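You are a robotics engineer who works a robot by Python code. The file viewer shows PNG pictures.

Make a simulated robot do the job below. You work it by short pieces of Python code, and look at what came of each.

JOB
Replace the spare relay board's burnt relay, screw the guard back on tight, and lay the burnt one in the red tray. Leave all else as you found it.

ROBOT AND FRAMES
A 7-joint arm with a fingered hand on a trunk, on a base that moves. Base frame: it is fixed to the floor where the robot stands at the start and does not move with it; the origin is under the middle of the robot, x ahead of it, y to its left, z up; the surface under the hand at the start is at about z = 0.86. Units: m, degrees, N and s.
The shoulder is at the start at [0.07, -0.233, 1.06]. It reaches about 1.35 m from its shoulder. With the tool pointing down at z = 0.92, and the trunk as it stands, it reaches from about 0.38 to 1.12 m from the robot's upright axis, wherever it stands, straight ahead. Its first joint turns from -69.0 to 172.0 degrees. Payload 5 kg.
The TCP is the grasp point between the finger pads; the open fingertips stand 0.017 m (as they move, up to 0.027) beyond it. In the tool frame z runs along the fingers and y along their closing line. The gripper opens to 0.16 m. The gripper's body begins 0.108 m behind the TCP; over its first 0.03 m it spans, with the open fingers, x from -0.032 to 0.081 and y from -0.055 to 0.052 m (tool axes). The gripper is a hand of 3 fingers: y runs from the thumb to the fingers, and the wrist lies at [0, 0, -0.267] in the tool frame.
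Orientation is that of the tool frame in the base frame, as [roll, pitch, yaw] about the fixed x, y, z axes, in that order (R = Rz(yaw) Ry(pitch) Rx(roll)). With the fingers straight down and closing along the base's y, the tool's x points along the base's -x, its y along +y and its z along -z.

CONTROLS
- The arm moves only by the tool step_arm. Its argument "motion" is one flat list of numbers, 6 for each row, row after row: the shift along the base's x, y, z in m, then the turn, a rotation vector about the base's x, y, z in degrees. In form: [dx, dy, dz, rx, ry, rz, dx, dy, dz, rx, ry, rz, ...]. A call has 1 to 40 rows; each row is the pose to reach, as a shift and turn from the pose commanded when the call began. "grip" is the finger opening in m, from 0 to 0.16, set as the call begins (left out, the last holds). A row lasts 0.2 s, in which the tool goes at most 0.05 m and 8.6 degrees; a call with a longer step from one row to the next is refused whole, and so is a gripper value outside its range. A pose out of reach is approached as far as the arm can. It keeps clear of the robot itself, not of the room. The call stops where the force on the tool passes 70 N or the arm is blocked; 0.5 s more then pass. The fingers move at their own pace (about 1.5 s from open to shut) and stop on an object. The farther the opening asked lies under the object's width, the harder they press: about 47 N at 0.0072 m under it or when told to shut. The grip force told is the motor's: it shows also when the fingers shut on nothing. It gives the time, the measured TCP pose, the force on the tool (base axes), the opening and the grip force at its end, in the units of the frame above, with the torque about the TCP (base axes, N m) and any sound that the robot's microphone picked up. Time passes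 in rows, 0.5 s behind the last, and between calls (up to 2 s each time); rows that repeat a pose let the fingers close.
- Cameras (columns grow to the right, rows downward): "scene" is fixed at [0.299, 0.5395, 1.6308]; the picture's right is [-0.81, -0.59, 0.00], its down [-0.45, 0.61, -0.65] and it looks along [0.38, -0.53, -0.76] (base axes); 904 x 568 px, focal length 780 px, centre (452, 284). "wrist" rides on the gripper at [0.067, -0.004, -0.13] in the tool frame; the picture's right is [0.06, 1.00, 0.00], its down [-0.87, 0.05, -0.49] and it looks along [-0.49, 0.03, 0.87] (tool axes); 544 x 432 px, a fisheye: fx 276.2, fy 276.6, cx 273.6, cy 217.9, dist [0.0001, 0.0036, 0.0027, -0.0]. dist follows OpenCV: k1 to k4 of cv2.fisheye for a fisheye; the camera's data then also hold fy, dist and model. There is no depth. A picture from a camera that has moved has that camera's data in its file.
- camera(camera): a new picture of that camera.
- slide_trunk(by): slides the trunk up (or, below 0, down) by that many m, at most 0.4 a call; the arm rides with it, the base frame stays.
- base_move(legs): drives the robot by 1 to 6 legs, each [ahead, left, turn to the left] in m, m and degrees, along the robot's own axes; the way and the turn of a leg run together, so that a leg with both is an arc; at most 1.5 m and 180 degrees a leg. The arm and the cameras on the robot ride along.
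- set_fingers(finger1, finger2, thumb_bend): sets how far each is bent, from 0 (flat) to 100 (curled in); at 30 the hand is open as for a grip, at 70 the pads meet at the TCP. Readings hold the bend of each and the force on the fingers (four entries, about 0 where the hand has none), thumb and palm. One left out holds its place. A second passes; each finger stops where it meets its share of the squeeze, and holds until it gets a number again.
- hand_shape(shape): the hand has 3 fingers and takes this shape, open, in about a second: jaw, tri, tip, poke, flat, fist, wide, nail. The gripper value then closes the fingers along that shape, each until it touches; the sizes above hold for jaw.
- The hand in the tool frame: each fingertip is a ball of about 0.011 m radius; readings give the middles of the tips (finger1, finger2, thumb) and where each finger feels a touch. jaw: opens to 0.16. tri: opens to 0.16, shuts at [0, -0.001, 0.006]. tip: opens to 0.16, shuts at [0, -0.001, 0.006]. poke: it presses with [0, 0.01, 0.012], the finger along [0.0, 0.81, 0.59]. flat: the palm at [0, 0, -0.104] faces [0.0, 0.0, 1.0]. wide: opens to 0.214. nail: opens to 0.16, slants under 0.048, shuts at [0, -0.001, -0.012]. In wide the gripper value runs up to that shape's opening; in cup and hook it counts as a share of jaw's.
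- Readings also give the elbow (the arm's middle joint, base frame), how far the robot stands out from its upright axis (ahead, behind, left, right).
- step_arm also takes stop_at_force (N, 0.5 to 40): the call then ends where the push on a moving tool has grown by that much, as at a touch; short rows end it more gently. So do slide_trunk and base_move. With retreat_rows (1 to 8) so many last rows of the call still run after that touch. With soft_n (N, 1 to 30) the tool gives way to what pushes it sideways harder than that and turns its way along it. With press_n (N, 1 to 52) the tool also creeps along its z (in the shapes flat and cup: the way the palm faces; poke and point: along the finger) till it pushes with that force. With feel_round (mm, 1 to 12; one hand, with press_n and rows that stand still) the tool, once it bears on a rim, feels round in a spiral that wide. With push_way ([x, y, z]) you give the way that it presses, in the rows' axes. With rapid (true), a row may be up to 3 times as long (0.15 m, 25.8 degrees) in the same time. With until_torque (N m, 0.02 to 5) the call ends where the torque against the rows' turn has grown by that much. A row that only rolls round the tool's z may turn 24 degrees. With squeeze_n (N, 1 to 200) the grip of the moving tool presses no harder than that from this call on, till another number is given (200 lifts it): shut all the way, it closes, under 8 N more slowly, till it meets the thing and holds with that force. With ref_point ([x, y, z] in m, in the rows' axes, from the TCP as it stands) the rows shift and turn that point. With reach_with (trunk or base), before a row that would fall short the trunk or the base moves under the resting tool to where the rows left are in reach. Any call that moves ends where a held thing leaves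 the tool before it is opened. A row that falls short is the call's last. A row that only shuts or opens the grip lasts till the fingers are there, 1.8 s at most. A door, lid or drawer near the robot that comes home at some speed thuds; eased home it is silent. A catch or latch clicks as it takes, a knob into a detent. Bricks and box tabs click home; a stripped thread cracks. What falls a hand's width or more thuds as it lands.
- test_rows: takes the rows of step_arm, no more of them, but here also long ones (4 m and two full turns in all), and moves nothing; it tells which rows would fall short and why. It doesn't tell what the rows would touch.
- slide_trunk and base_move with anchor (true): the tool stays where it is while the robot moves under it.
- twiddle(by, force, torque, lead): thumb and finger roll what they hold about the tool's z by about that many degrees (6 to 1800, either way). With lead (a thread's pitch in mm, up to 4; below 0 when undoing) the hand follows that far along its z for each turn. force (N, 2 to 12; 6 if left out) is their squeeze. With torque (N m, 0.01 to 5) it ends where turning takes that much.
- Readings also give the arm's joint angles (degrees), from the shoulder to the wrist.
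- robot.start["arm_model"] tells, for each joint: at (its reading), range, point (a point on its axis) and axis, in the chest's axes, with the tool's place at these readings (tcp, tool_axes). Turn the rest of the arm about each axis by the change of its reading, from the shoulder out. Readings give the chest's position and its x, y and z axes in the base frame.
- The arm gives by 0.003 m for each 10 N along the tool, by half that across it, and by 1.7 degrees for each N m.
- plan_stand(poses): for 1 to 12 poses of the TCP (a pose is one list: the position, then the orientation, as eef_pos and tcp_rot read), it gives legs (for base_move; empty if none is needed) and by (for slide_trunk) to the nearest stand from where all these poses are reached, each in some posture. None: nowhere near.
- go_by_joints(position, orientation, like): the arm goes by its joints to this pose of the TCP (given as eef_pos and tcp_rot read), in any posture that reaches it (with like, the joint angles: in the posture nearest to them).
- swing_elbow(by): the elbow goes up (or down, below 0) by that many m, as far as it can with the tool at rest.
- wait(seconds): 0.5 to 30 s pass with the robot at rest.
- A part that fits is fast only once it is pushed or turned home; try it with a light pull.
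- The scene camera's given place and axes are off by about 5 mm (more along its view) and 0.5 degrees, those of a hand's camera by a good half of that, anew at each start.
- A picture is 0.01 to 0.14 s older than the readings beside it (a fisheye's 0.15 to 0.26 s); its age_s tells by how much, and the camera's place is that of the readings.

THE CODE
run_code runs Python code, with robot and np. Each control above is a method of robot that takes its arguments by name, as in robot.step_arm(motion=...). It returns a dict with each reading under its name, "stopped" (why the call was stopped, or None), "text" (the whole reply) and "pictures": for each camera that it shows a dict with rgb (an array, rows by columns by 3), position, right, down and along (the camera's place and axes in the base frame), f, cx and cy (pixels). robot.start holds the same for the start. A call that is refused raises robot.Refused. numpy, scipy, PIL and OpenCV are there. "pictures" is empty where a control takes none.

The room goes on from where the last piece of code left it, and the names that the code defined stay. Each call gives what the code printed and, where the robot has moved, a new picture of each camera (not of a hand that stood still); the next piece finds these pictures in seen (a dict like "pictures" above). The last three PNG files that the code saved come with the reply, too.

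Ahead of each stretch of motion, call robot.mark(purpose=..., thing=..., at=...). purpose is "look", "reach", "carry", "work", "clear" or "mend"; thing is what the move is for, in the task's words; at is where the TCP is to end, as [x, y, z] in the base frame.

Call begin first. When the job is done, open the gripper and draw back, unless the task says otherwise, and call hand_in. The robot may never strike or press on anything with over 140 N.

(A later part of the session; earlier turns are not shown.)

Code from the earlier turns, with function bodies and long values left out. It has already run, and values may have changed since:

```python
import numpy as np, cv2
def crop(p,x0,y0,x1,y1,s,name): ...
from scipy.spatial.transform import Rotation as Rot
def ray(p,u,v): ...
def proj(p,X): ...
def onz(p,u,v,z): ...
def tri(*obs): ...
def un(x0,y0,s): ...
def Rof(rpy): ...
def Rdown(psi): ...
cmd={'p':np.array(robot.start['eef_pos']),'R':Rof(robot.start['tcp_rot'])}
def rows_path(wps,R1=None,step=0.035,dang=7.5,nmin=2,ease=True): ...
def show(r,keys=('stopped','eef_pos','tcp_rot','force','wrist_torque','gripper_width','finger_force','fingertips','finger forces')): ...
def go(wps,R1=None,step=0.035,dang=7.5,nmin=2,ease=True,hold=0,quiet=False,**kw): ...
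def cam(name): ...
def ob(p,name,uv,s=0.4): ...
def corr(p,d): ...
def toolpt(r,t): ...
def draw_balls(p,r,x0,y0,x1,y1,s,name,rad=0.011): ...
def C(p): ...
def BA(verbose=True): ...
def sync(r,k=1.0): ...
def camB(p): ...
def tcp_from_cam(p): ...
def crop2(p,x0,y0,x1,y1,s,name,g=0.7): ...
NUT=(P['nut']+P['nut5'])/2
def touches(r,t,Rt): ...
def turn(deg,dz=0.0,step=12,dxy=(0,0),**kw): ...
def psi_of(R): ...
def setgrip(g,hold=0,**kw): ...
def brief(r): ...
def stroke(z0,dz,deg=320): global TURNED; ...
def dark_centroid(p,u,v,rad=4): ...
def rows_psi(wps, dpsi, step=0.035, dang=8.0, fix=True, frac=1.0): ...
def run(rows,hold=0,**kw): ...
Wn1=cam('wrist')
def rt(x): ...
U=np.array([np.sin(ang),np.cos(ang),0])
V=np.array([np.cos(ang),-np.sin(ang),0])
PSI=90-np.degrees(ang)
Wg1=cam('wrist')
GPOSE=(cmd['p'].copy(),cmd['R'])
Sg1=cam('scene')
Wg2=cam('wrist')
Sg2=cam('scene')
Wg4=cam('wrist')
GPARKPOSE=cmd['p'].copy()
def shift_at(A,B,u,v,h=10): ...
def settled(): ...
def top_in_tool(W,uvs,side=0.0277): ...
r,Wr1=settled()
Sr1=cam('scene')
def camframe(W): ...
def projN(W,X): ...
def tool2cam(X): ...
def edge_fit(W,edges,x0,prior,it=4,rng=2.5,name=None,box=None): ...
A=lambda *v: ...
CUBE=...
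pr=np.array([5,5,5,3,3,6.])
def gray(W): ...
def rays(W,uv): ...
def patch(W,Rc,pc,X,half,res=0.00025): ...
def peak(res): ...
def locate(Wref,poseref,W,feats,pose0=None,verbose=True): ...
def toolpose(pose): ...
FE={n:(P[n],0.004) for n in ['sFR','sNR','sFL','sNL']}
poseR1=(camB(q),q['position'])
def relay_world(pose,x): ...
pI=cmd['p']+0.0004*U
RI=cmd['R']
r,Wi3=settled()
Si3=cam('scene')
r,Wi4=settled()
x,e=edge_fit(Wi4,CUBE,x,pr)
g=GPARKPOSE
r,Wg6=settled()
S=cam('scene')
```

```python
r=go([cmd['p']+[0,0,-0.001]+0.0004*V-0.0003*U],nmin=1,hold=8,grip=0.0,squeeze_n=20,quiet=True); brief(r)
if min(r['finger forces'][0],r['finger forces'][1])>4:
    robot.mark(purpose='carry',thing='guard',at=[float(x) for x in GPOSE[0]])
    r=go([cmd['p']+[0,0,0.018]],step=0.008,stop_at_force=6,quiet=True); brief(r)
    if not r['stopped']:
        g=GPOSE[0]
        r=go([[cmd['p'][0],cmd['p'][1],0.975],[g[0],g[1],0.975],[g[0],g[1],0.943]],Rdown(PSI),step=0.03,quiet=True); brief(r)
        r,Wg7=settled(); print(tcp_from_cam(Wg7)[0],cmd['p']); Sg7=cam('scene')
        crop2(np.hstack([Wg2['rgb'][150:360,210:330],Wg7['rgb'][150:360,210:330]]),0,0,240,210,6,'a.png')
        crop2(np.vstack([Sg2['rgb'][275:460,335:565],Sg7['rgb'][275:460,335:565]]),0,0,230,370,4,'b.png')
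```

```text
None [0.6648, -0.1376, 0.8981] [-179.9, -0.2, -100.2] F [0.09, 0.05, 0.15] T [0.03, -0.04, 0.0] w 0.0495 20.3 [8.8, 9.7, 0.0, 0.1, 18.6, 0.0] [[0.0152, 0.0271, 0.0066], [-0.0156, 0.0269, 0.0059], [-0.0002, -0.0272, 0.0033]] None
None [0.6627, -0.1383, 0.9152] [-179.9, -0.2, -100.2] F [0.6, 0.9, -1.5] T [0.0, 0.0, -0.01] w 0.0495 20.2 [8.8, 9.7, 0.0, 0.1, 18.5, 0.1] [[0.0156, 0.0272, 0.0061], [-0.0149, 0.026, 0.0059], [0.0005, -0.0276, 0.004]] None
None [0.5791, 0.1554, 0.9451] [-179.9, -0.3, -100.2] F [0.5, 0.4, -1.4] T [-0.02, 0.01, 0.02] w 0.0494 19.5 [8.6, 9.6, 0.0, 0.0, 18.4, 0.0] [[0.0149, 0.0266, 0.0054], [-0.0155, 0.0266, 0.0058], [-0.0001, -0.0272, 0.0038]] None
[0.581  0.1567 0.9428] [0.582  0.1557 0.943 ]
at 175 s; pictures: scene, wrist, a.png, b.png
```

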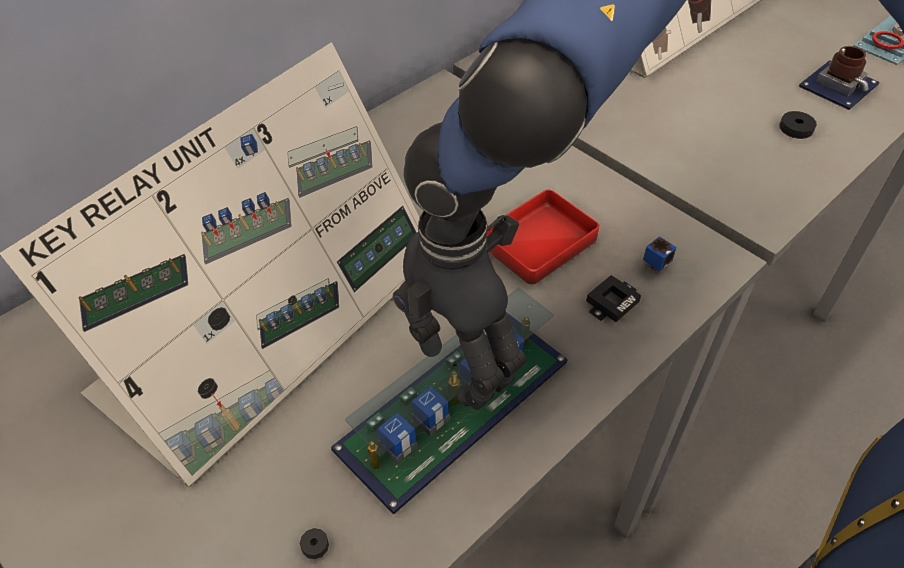

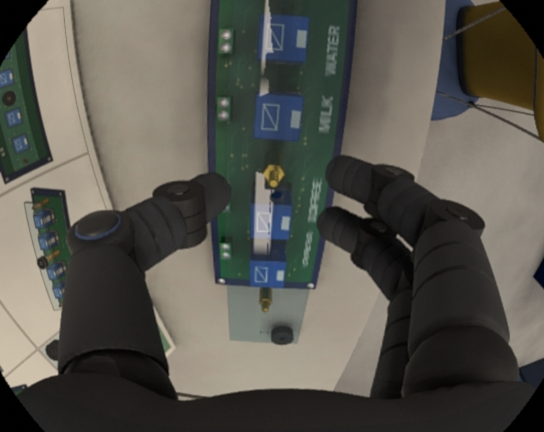

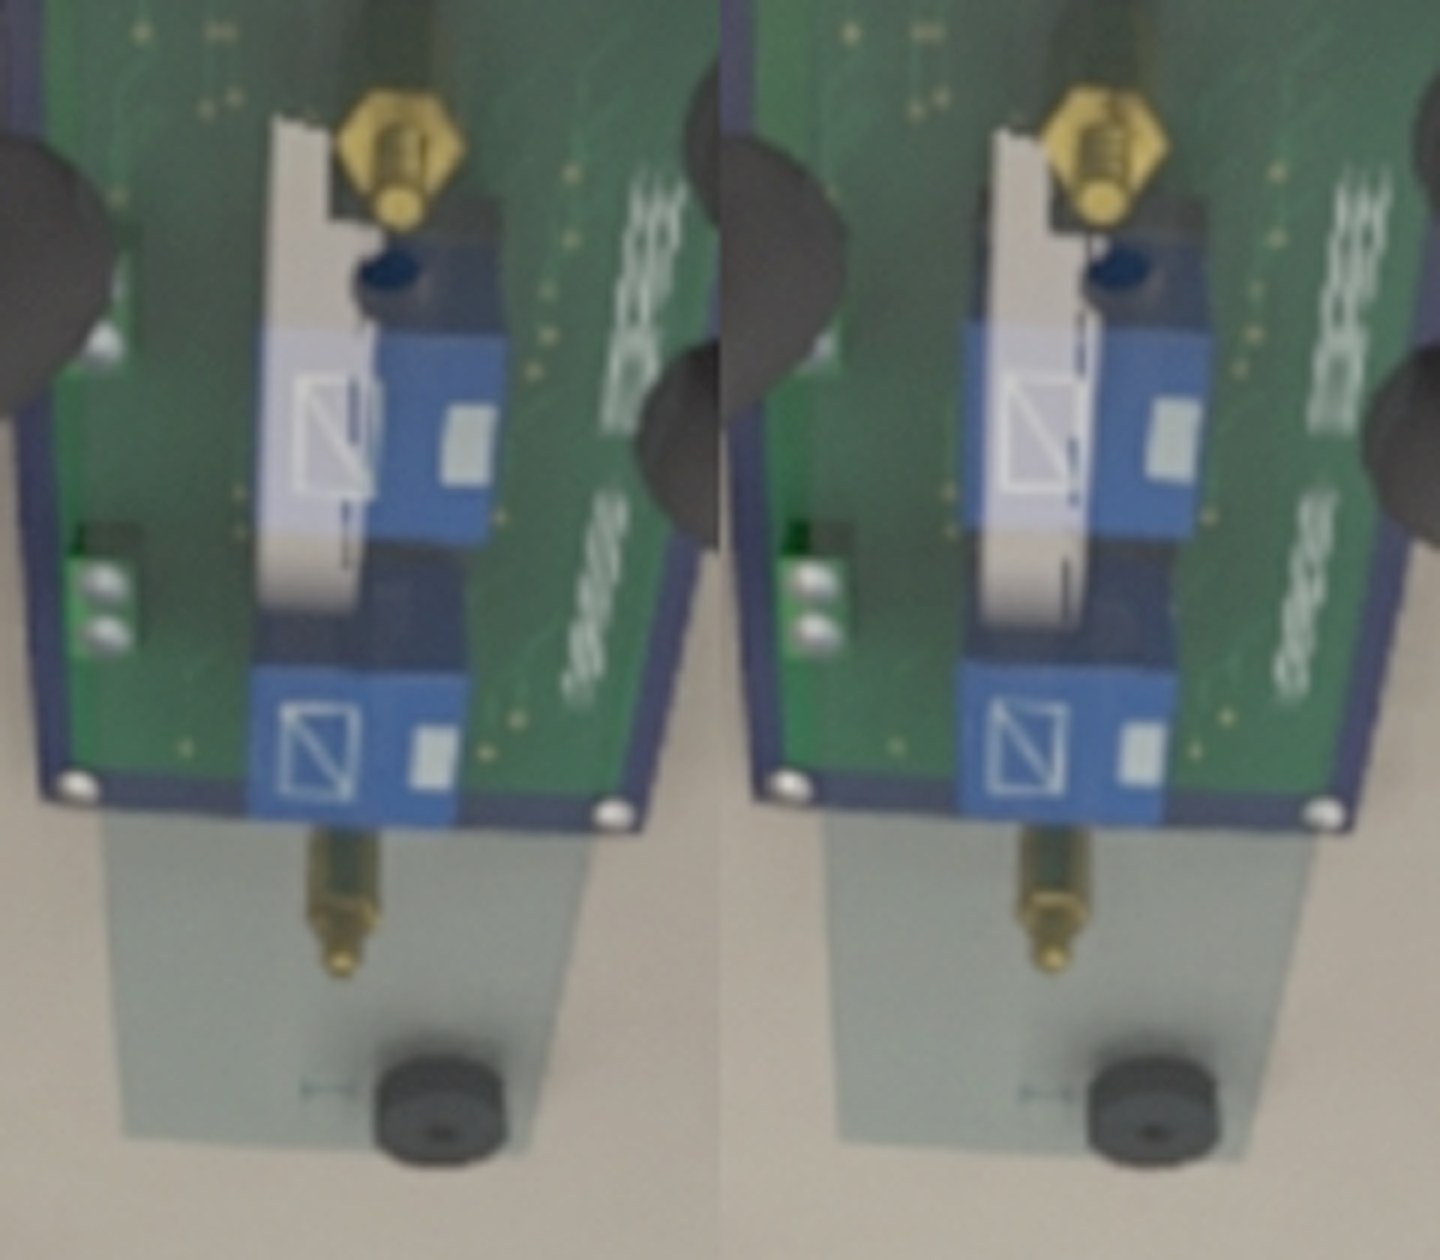

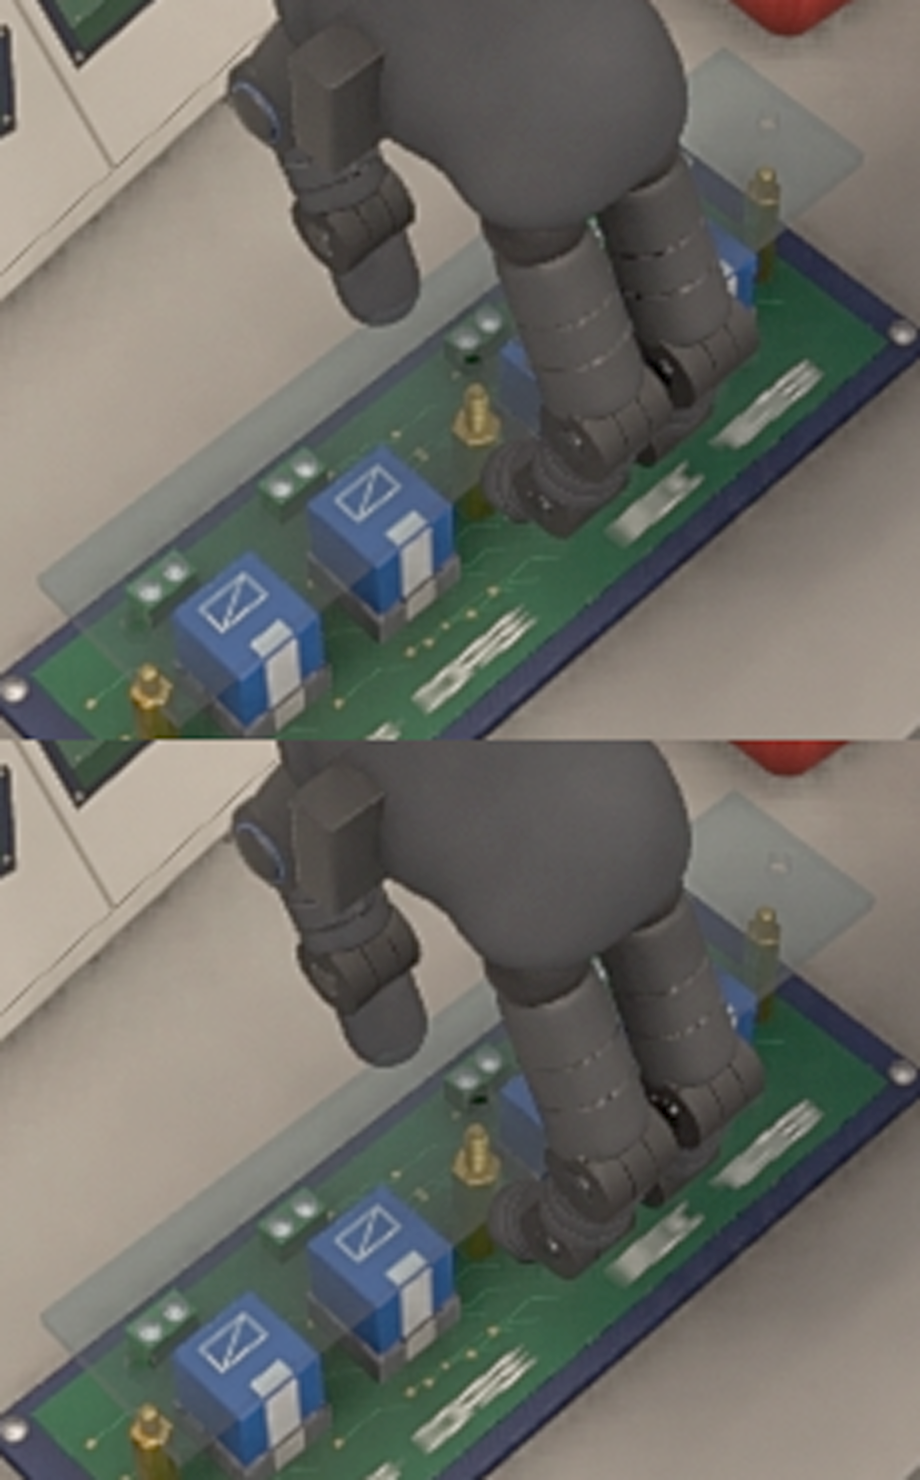

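```python
FE2={k:v for k,v in FE.items()}
pG1=locate(Wr1,poseR1,Wg1,FE2); pG2=locate(Wr1,poseR1,Wg2,FE2); pG7=locate(Wr1,poseR1,Wg7,FE2)
def uvz(X): return np.array([(X-NUT)@U,(X-NUT)@V,X[2]])*1000
for n,p_ in (('G1',pG1),('G2',pG2),('G7',pG7)):
    Rt_,t_=toolpose(p_); print(n,uvz(t_),Rot.from_matrix(Rt_).as_euler('xyz',degrees=True))
# guard end corners and centre hole, measured the same way in both pictures
def sub_edges(W,L,R_):
    return None
fL=un(210,150,6); fR=un(210-120,150,6)
ptsA=np.array([fL(391,270),fL(124,1136),fL(528,1155)]); ptsB=np.array([fR(1121,270),fR(839,1141),fR(1246,1161)])
for uv in ptsA: print('shift',shift_at(Wg2,Wg7,*uv,h=5))
print(ptsB-ptsA)
def hit(W,pose,uv,z):
    d=rays(W,np.atleast_2d(uv))@pose[0].T; return pose[1]+d*((z-pose[1][2])/d[:,2])[:,None]
Gs=hit(Wg1,pG1,ptsA,0.9115); print('seated',[uvz(x) for x in Gs])
Gc=(Gs-pG1[1])@pG1[0]   # in camera frame
dz7=toolpose(pG7)[1][2]-toolpose(pG1)[1][2]
for dd in (-0.001,0,0.001):
    G7=hit(Wg7,pG7,ptsB,0.9115+dz7+dd); print(dd,[np.round(uvz(a_)-uvz(b_),2) for a_,b_ in zip(G7,Gs)])
sA=un(335,275,4); sB=un(335,275-185,4)
G2=Gc@pG2[0].T+pG2[1]; print('G2 vs seated',[np.round(uvz(a_)-uvz(b_),2) for a_,b_ in zip(G2,Gs)])
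for uv in (sA(725,48),sA(865,157),sA(768,121),sA(37,580)): print('scene shift',shift_at(Sg2,Sg7,*uv,h=5), proj(C(Sg2),NUT-0.12*U+0.001*V)-proj(C(Sg2),NUT-0.12*U),proj(C(Sg2),NUT-0.12*U+0.001*U)-proj(C(Sg2),NUT-0.12*U),proj(C(Sg2),NUT-0.12*U+[0,0,0.001])-proj(C(Sg2),NUT-0.12*U))
```

```text
locate 9 ['sFL', 'sNL', 'l1', 'm4', 'm2', 'm1', 't4', 't2', 't1'] [ 2.0553  0.9216  0.0514  0.0278 -0.0191 -0.036 ] rms px 0.29
locate 8 ['sFL', 'sNL', 'l1', 'm4', 'm2', 'm1', 't4', 't1'] [ 1.2718  0.2424  1.9899  0.0207 -0.0435 -0.0101] rms px 0.13
locate 8 ['sFL', 'sNL', 'l1', 'm4', 'm2', 'm1', 't4', 't1'] [ 0.1939  0.7763  1.7653  0.0454 -0.068   0.0025] rms px 0.17
G1 [  1.622    0.3052 915.8023] [-179.978     0.0468 -100.2514]
G2 [  1.7395   0.6414 942.9684] [-179.9438    0.1581 -100.2622]
G7 [  1.7486  -1.0448 944.6162] [-179.9925   -0.2992 -100.3639]
shift (array([ 1.375, -0.125]), 0.96)
shift (array([-0.75 ,  0.625]), 0.995)
shift (array([-1.25 ,  0.625]), 0.981)
[[ 1.6667  0.    ]
 [-0.8333  0.8333]
 [-0.3333  1.    ]]
seated [array([  0.1486,   1.2303, 911.5   ]), array([130.9712,  29.4503, 911.5   ]), array([130.462, -26.001, 911.5  ])]
-0.001 [array([ 0.5 , -2.27, 27.81]), array([ 1.69, -0.29, 27.81]), array([ 1.97, -1.05, 27.81])]
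0 [array([ 0.05, -2.24, 28.81]), array([ 0.25, -0.49, 28.81]), array([ 0.54, -0.83, 28.81])]
0.001 [array([-0.41, -2.21, 29.81]), array([-1.19, -0.68, 29.81]), array([-0.9 , -0.61, 29.81])]
G2 vs seated [array([ 0.13,  0.34, 27.16]), array([ 0.12,  0.36, 27.43]), array([ 0.13,  0.36, 27.4 ])]
scene shift (array([2.375, 0.75 ]), 0.935) [-0.6435 -0.4849] [-0.5889  0.474 ] [ 0.0569 -0.5463]
scene shift (array([2.75 , 0.875]), 0.96) [-0.6435 -0.4849] [-0.5889  0.474 ] [ 0.0569 -0.5463]
scene shift (array([2.75, 0.75]), 0.907) [-0.6435 -0.4849] [-0.5889  0.474 ] [ 0.0569 -0.5463]
scene shift (array([ 0.875, -0.625]), 0.99) [-0.6435 -0.4849] [-0.5889  0.474 ] [ 0.0569 -0.5463]
at 175 s; pictures: none, as the robot has not moved
```

```python
r=go([cmd['p']+0.0021*V+[0,0,-0.008]],Rdown(PSI+0.64),step=0.004,quiet=True); brief(r)
r,Wg8=settled(); Sg8=cam('scene'); pG8=locate(Wr1,poseR1,Wg8,FE2)
Rt_,t_=toolpose(pG8); print(uvz(t_),Rot.from_matrix(Rt_).as_euler('xyz',degrees=True))
ptsB2=(ptsB+ptsA+np.array([[1.375,-.125],[-.75,.625],[-1.25,.625]]))/2
G7c=(hit(Wg7,pG7,ptsB2,0.9115+dz7)-pG7[1])@pG7[0]
print([np.round(uvz(a_)-uvz(b_),2) for a_,b_ in zip(G7c@pG8[0].T+pG8[1],Gs)])
for uv in ptsB2[1:]: print('in hand',shift_at(Wg7,Wg8,*uv,h=5))
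for uv in (sA(725,48),sA(865,157),sA(37,580)): print('scene shift',shift_at(Sg2,Sg8,*uv,h=5))
crop2(Wg8,210,150,330,360,6,'a.png')
```

```text
None [0.5831, 0.1561, 0.9384] [179.9, -0.3, -99.7] F [0.0, 0.0, -1.5] T [-0.01, -0.01, -0.01] w 0.0494 19.6 [8.7, 9.8, 0.0, 0.1, 18.4, 0.1] [[0.0151, 0.0271, 0.0059], [-0.0151, 0.0267, 0.0055], [0.0005, -0.0273, 0.0037]] None
locate 8 ['sFL', 'sNL', 'l1', 'm4', 'm2', 'm1', 't4', 't1'] [ 1.0187  0.0296 -0.1661  0.1995  0.008  -0.1916] rms px 0.2
[  1.4269   2.1944 936.5939] [179.746   -0.128  -99.8683]
[array([-0.29,  1.08, 20.79]), array([ 0.03,  1.57, 21.04]), array([-0.26,  1.69, 21.29])]
in hand (array([0., 0.]), 0.995)
in hand (array([4.75 , 0.625]), 0.938)
scene shift (array([-0.375,  3.375]), 0.883)
scene shift (array([-0.5 ,  3.25]), 0.964)
scene shift (array([0.5  , 2.375]), 0.989)
at 177 s; pictures: scene, wrist, a.png
```

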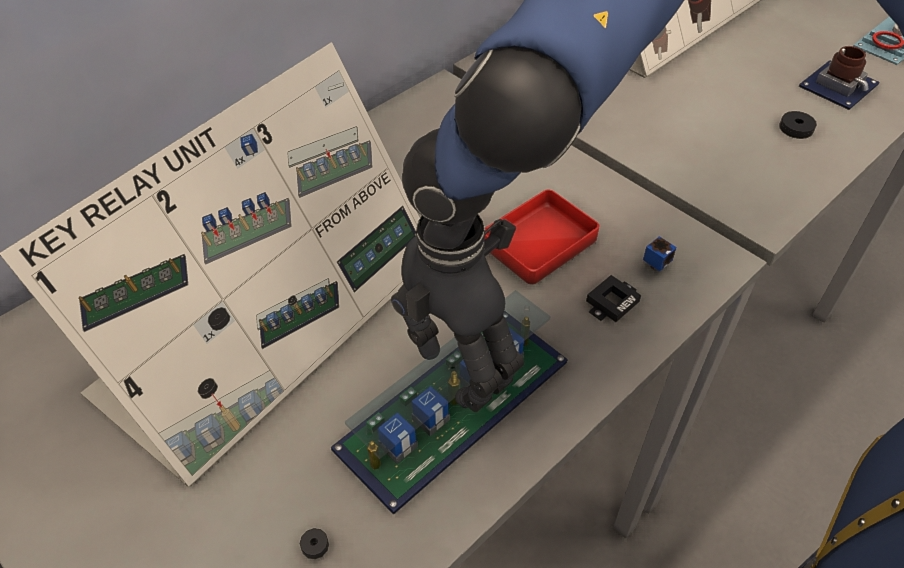

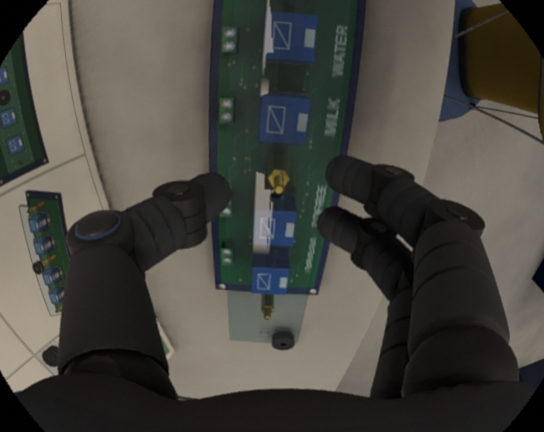

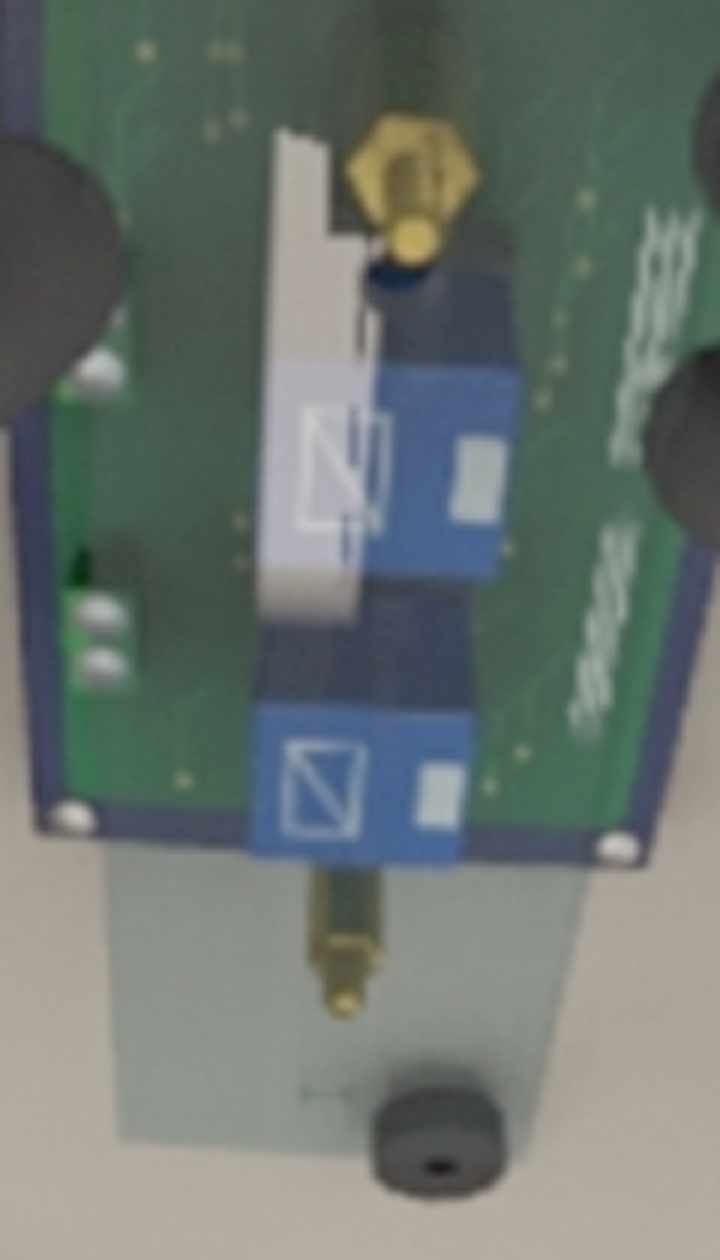

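```python
fL=un(210,150,6)
print('stud',uvz(hit(Wg8,pG8,fL(412,241),0.9245)[0]),'pinL',uvz(hit(Wg8,pG8,fL(344,1003),0.9156)[0]))
print('holeL',uvz(hit(Wg8,pG8,fL(326,1094),0.9115+0.021)[0]),'ends',uvz(hit(Wg8,pG8,fL(118,1141),0.9115+0.021)[0]),uvz(hit(Wg8,pG8,fL(526,1161),0.9115+0.021)[0]))
r=go([cmd['p']-0.0016*V+0.0002*U+[0,0,-0.003]],Rdown(PSI+0.8),step=0.002,quiet=True); brief(r)
r,Wg9=settled(); Sg9=cam('scene'); pG9=locate(Wr1,poseR1,Wg9,FE2)
Rt_,t_=toolpose(pG9); print(uvz(t_),Rot.from_matrix(Rt_).as_euler('xyz',degrees=True))
print([np.round(uvz(a_)-uvz(b_),2) for a_,b_ in zip(G7c@pG9[0].T+pG9[1],Gs)])
crop2(Wg9,210,150,330,360,6,'a.png'); crop2(Sg9,490,280,570,350,12,'b.png')
```

```text
stud [  0.4374   1.1305 924.5   ] pinL [117.8141   1.2731 915.6   ]
holeL [116.7663   3.304  932.5   ] ends [131.2454  31.212  932.5   ] [130.8881 -24.7969 932.5   ]
None [0.5815, 0.1562, 0.9337] [179.9, -0.3, -99.7] F [-0.2, 0.2, -1.0] T [-0.02, 0.03, -0.01] w 0.0493 19.9 [8.8, 9.9, 0.0, 0.0, 18.7, 0.0] [[0.0149, 0.0267, 0.0068], [-0.0151, 0.027, 0.0058], [-0.0006, -0.0273, 0.0042]] None
locate 8 ['sFL', 'sNL', 'l1', 'm4', 'm2', 'm1', 't4', 't1'] [-0.4585  1.0235  0.7197  0.197  -0.0102 -0.099 ] rms px 0.22
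[  1.8324   0.7155 933.0815] [179.8578  -0.0323 -99.8698]
[array([ 0.12, -0.39, 17.27]), array([ 0.44,  0.1 , 17.8 ]), array([ 0.15,  0.22, 17.95])]
at 178 s; pictures: scene, wrist, a.png, b.png
```

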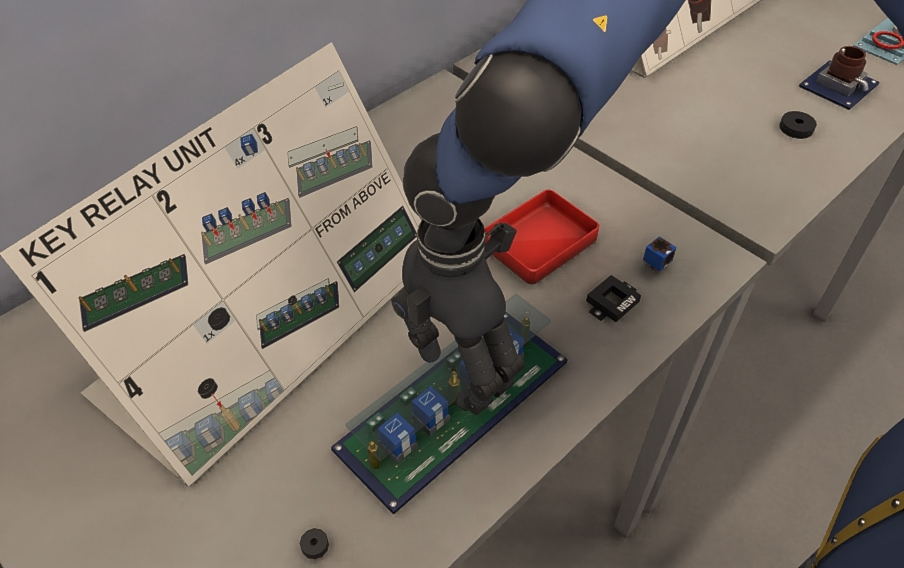

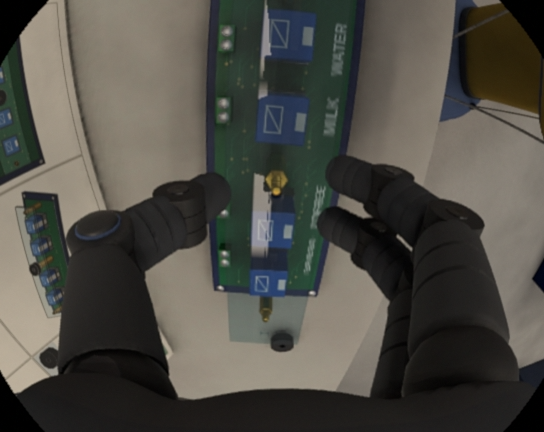

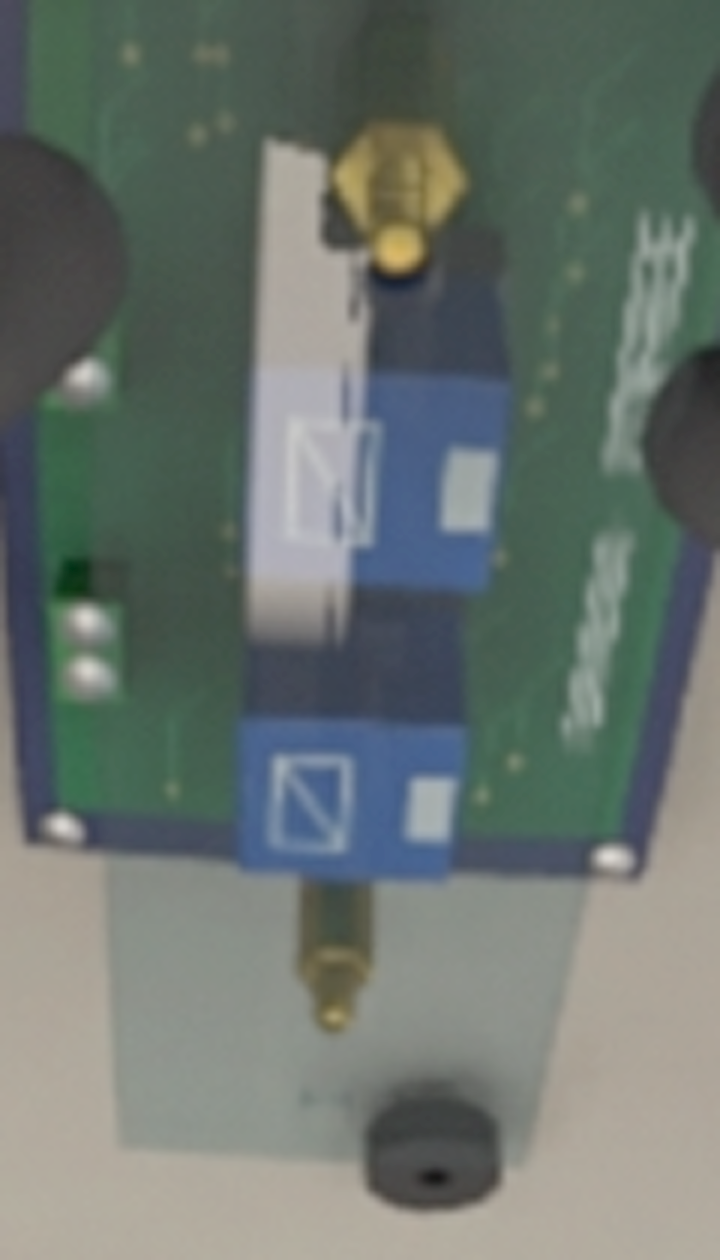

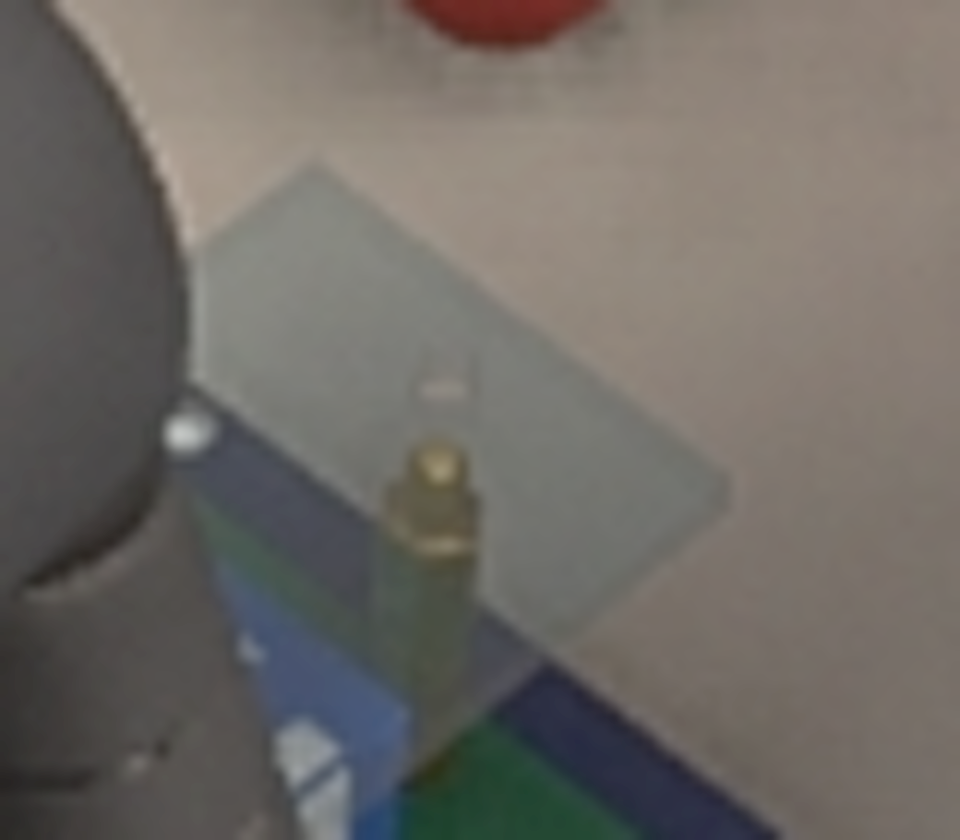

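```python
pG=cmd['p'].copy(); RG=cmd['R']
r=go([[pG[0],pG[1],0.911]],step=0.0015,ease=False,stop_at_force=4,quiet=True); brief(r)
r,Wg10=settled(); brief(r); Sg10=cam('scene'); pG10=locate(Wr1,poseR1,Wg10,FE2)
Rt_,t_=toolpose(pG10); print(uvz(t_),Rot.from_matrix(Rt_).as_euler('xyz',degrees=True))
crop2(np.hstack([Wg1['rgb'][150:360,210:330],Wg10['rgb'][150:360,210:330]]),0,0,240,210,6,'a.png')
crop2(np.hstack([Sg1['rgb'][290:360,490:570],Sg10['rgb'][290:360,490:570]]),0,0,160,70,10,'b.png')
```

```text
stopped in row 14: the force on the tool changed by as much as was asked; the commanded pose now lies on the row's line, as far along as the tool got [0.5817, 0.1566, 0.9166] [179.9, -0.3, -99.7] F [-0.2, -0.4, 0.2] T [0.01, -0.01, 0.02] w 0.0493 20.1 [9.2, 10.4, 0.0, 0.0, 19.2, 0.0] [[0.0153, 0.0279, 0.0065], [-0.0153, 0.0267, 0.0063], [0.0002, -0.0267, 0.0045]] None
None [0.5817, 0.1566, 0.9166] [179.9, -0.3, -99.7] F [-0.18, 0.28, 0.92] T [-0.01, -0.01, 0.02] w 0.0493 19.6 [9.2, 10.4, 0.0, 0.1, 19.2, 0.0] [[0.0149, 0.027, 0.0062], [-0.0153, 0.0274, 0.0062], [0.0005, -0.0268, 0.0046]] None
locate 8 ['sFL', 'sNL', 'l1', 'm4', 'm2', 'm1', 't4', 't1'] [ 0.7632  1.2324 -0.6752  0.0353 -0.0208 -0.095 ] rms px 0.18
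[  1.8217   1.2441 915.429 ] [179.8716  -0.1758 -99.8017]
at 182 s; pictures: scene, wrist, a.png, b.png
```

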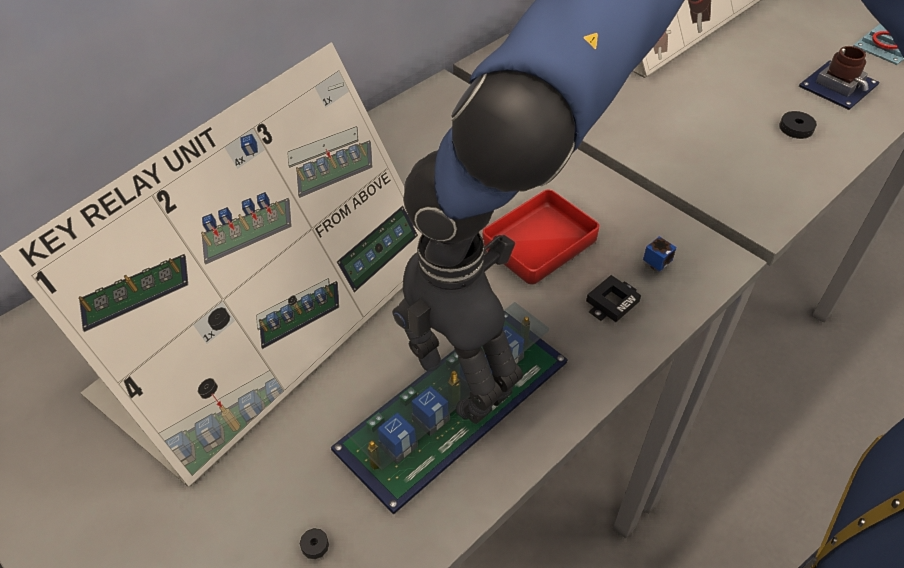

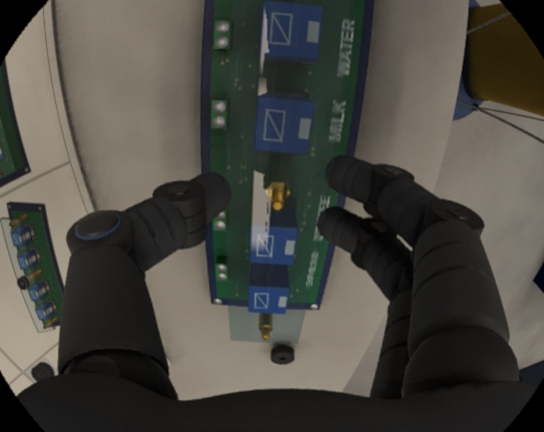

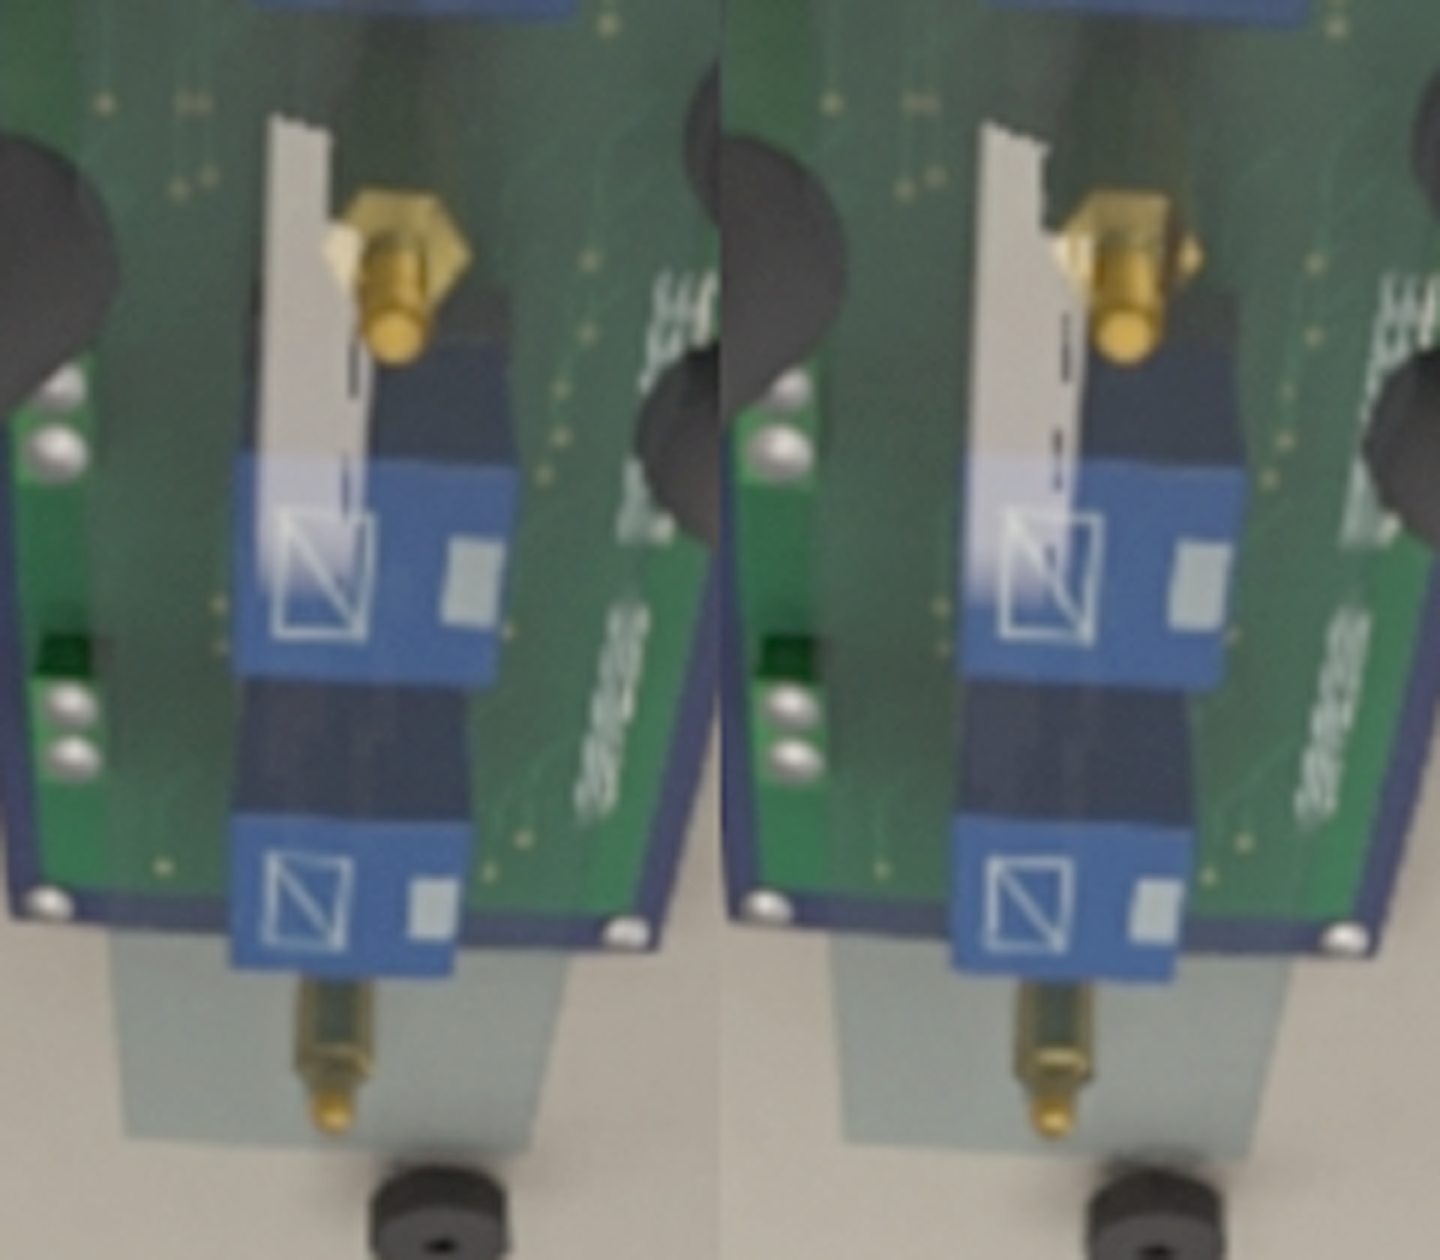

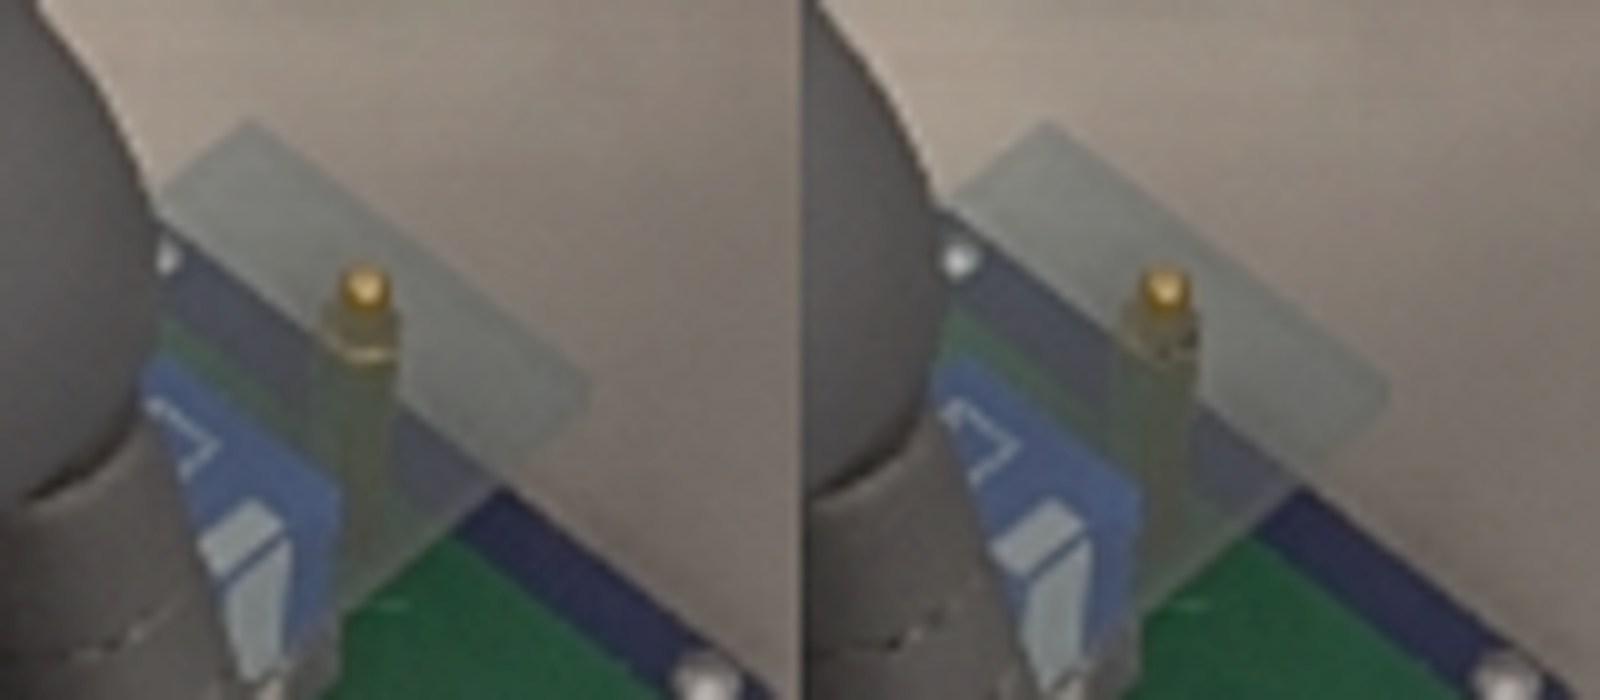

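```python
cmd['p']=np.array([pG[0],pG[1],0.9160]); cmd['R']=RG
robot.mark(purpose='clear',thing='guard',at=[float(pG[0]),float(pG[1]),0.95])
r=setgrip(0.066); brief(r)
r=go([cmd['p']+[0,0,0.032]],step=0.025,quiet=True); brief(r)
t1,_=tcp_from_cam(Wn1); Np=onz(C(Wn1),282.2,197.9,0.8735); print(Np,t1)
Np=np.array([0.5975,0.3705,0.879])
robot.mark(purpose='reach',thing="guard's thumb nut",at=[float(x) for x in Np])
r=go([[cmd['p'][0]+0.002,cmd['p'][1]+0.02,0.975],[Np[0],Np[1],0.975],[Np[0],Np[1],0.897]],Rdown(80),grip=0.040,quiet=True); brief(r)
r,Wp0=settled(); t,Rt=tcp_from_cam(Wp0); print(t,cmd['p'])
fp=crop2(Wp0,215,130,345,250,7,'a.png',0.55); crop2(cam('scene'),330,290,570,480,5,'b.png')
```

```text
None [0.5818, 0.1566, 0.9164] [179.9, -0.3, -99.7] F [-0.19, 0.14, 0.69] T [-0.01, -0.04, -0.01] w 0.0662 0.0 [0.1, 0.0, 0.1, 0.0, 0.0, 0.0] None None
None [0.5819, 0.1562, 0.9463] [179.9, -0.3, -99.7] F [-0.2, 0.3, 0.3] T [-0.03, 0.0, 0.0] w 0.0663 0.0 [0.0, 0.0, 0.0, 0.1, 0.0, 0.1] None None
[0.5972 0.3717 0.8735] [0.6003 0.3707 0.8783]
None [0.5971, 0.3715, 0.897] [179.9, -0.3, -99.7] F [-0.3, 0.3, 0.4] T [0.01, -0.04, -0.04] w 0.0396 0.1 [0.1, 0.0, 0.1, 0.0, 0.0, 0.0] None None
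[0.5977 0.3715 0.897 ] [0.5975 0.3705 0.897 ]
at 188 s; pictures: scene, wrist, a.png, b.png
```

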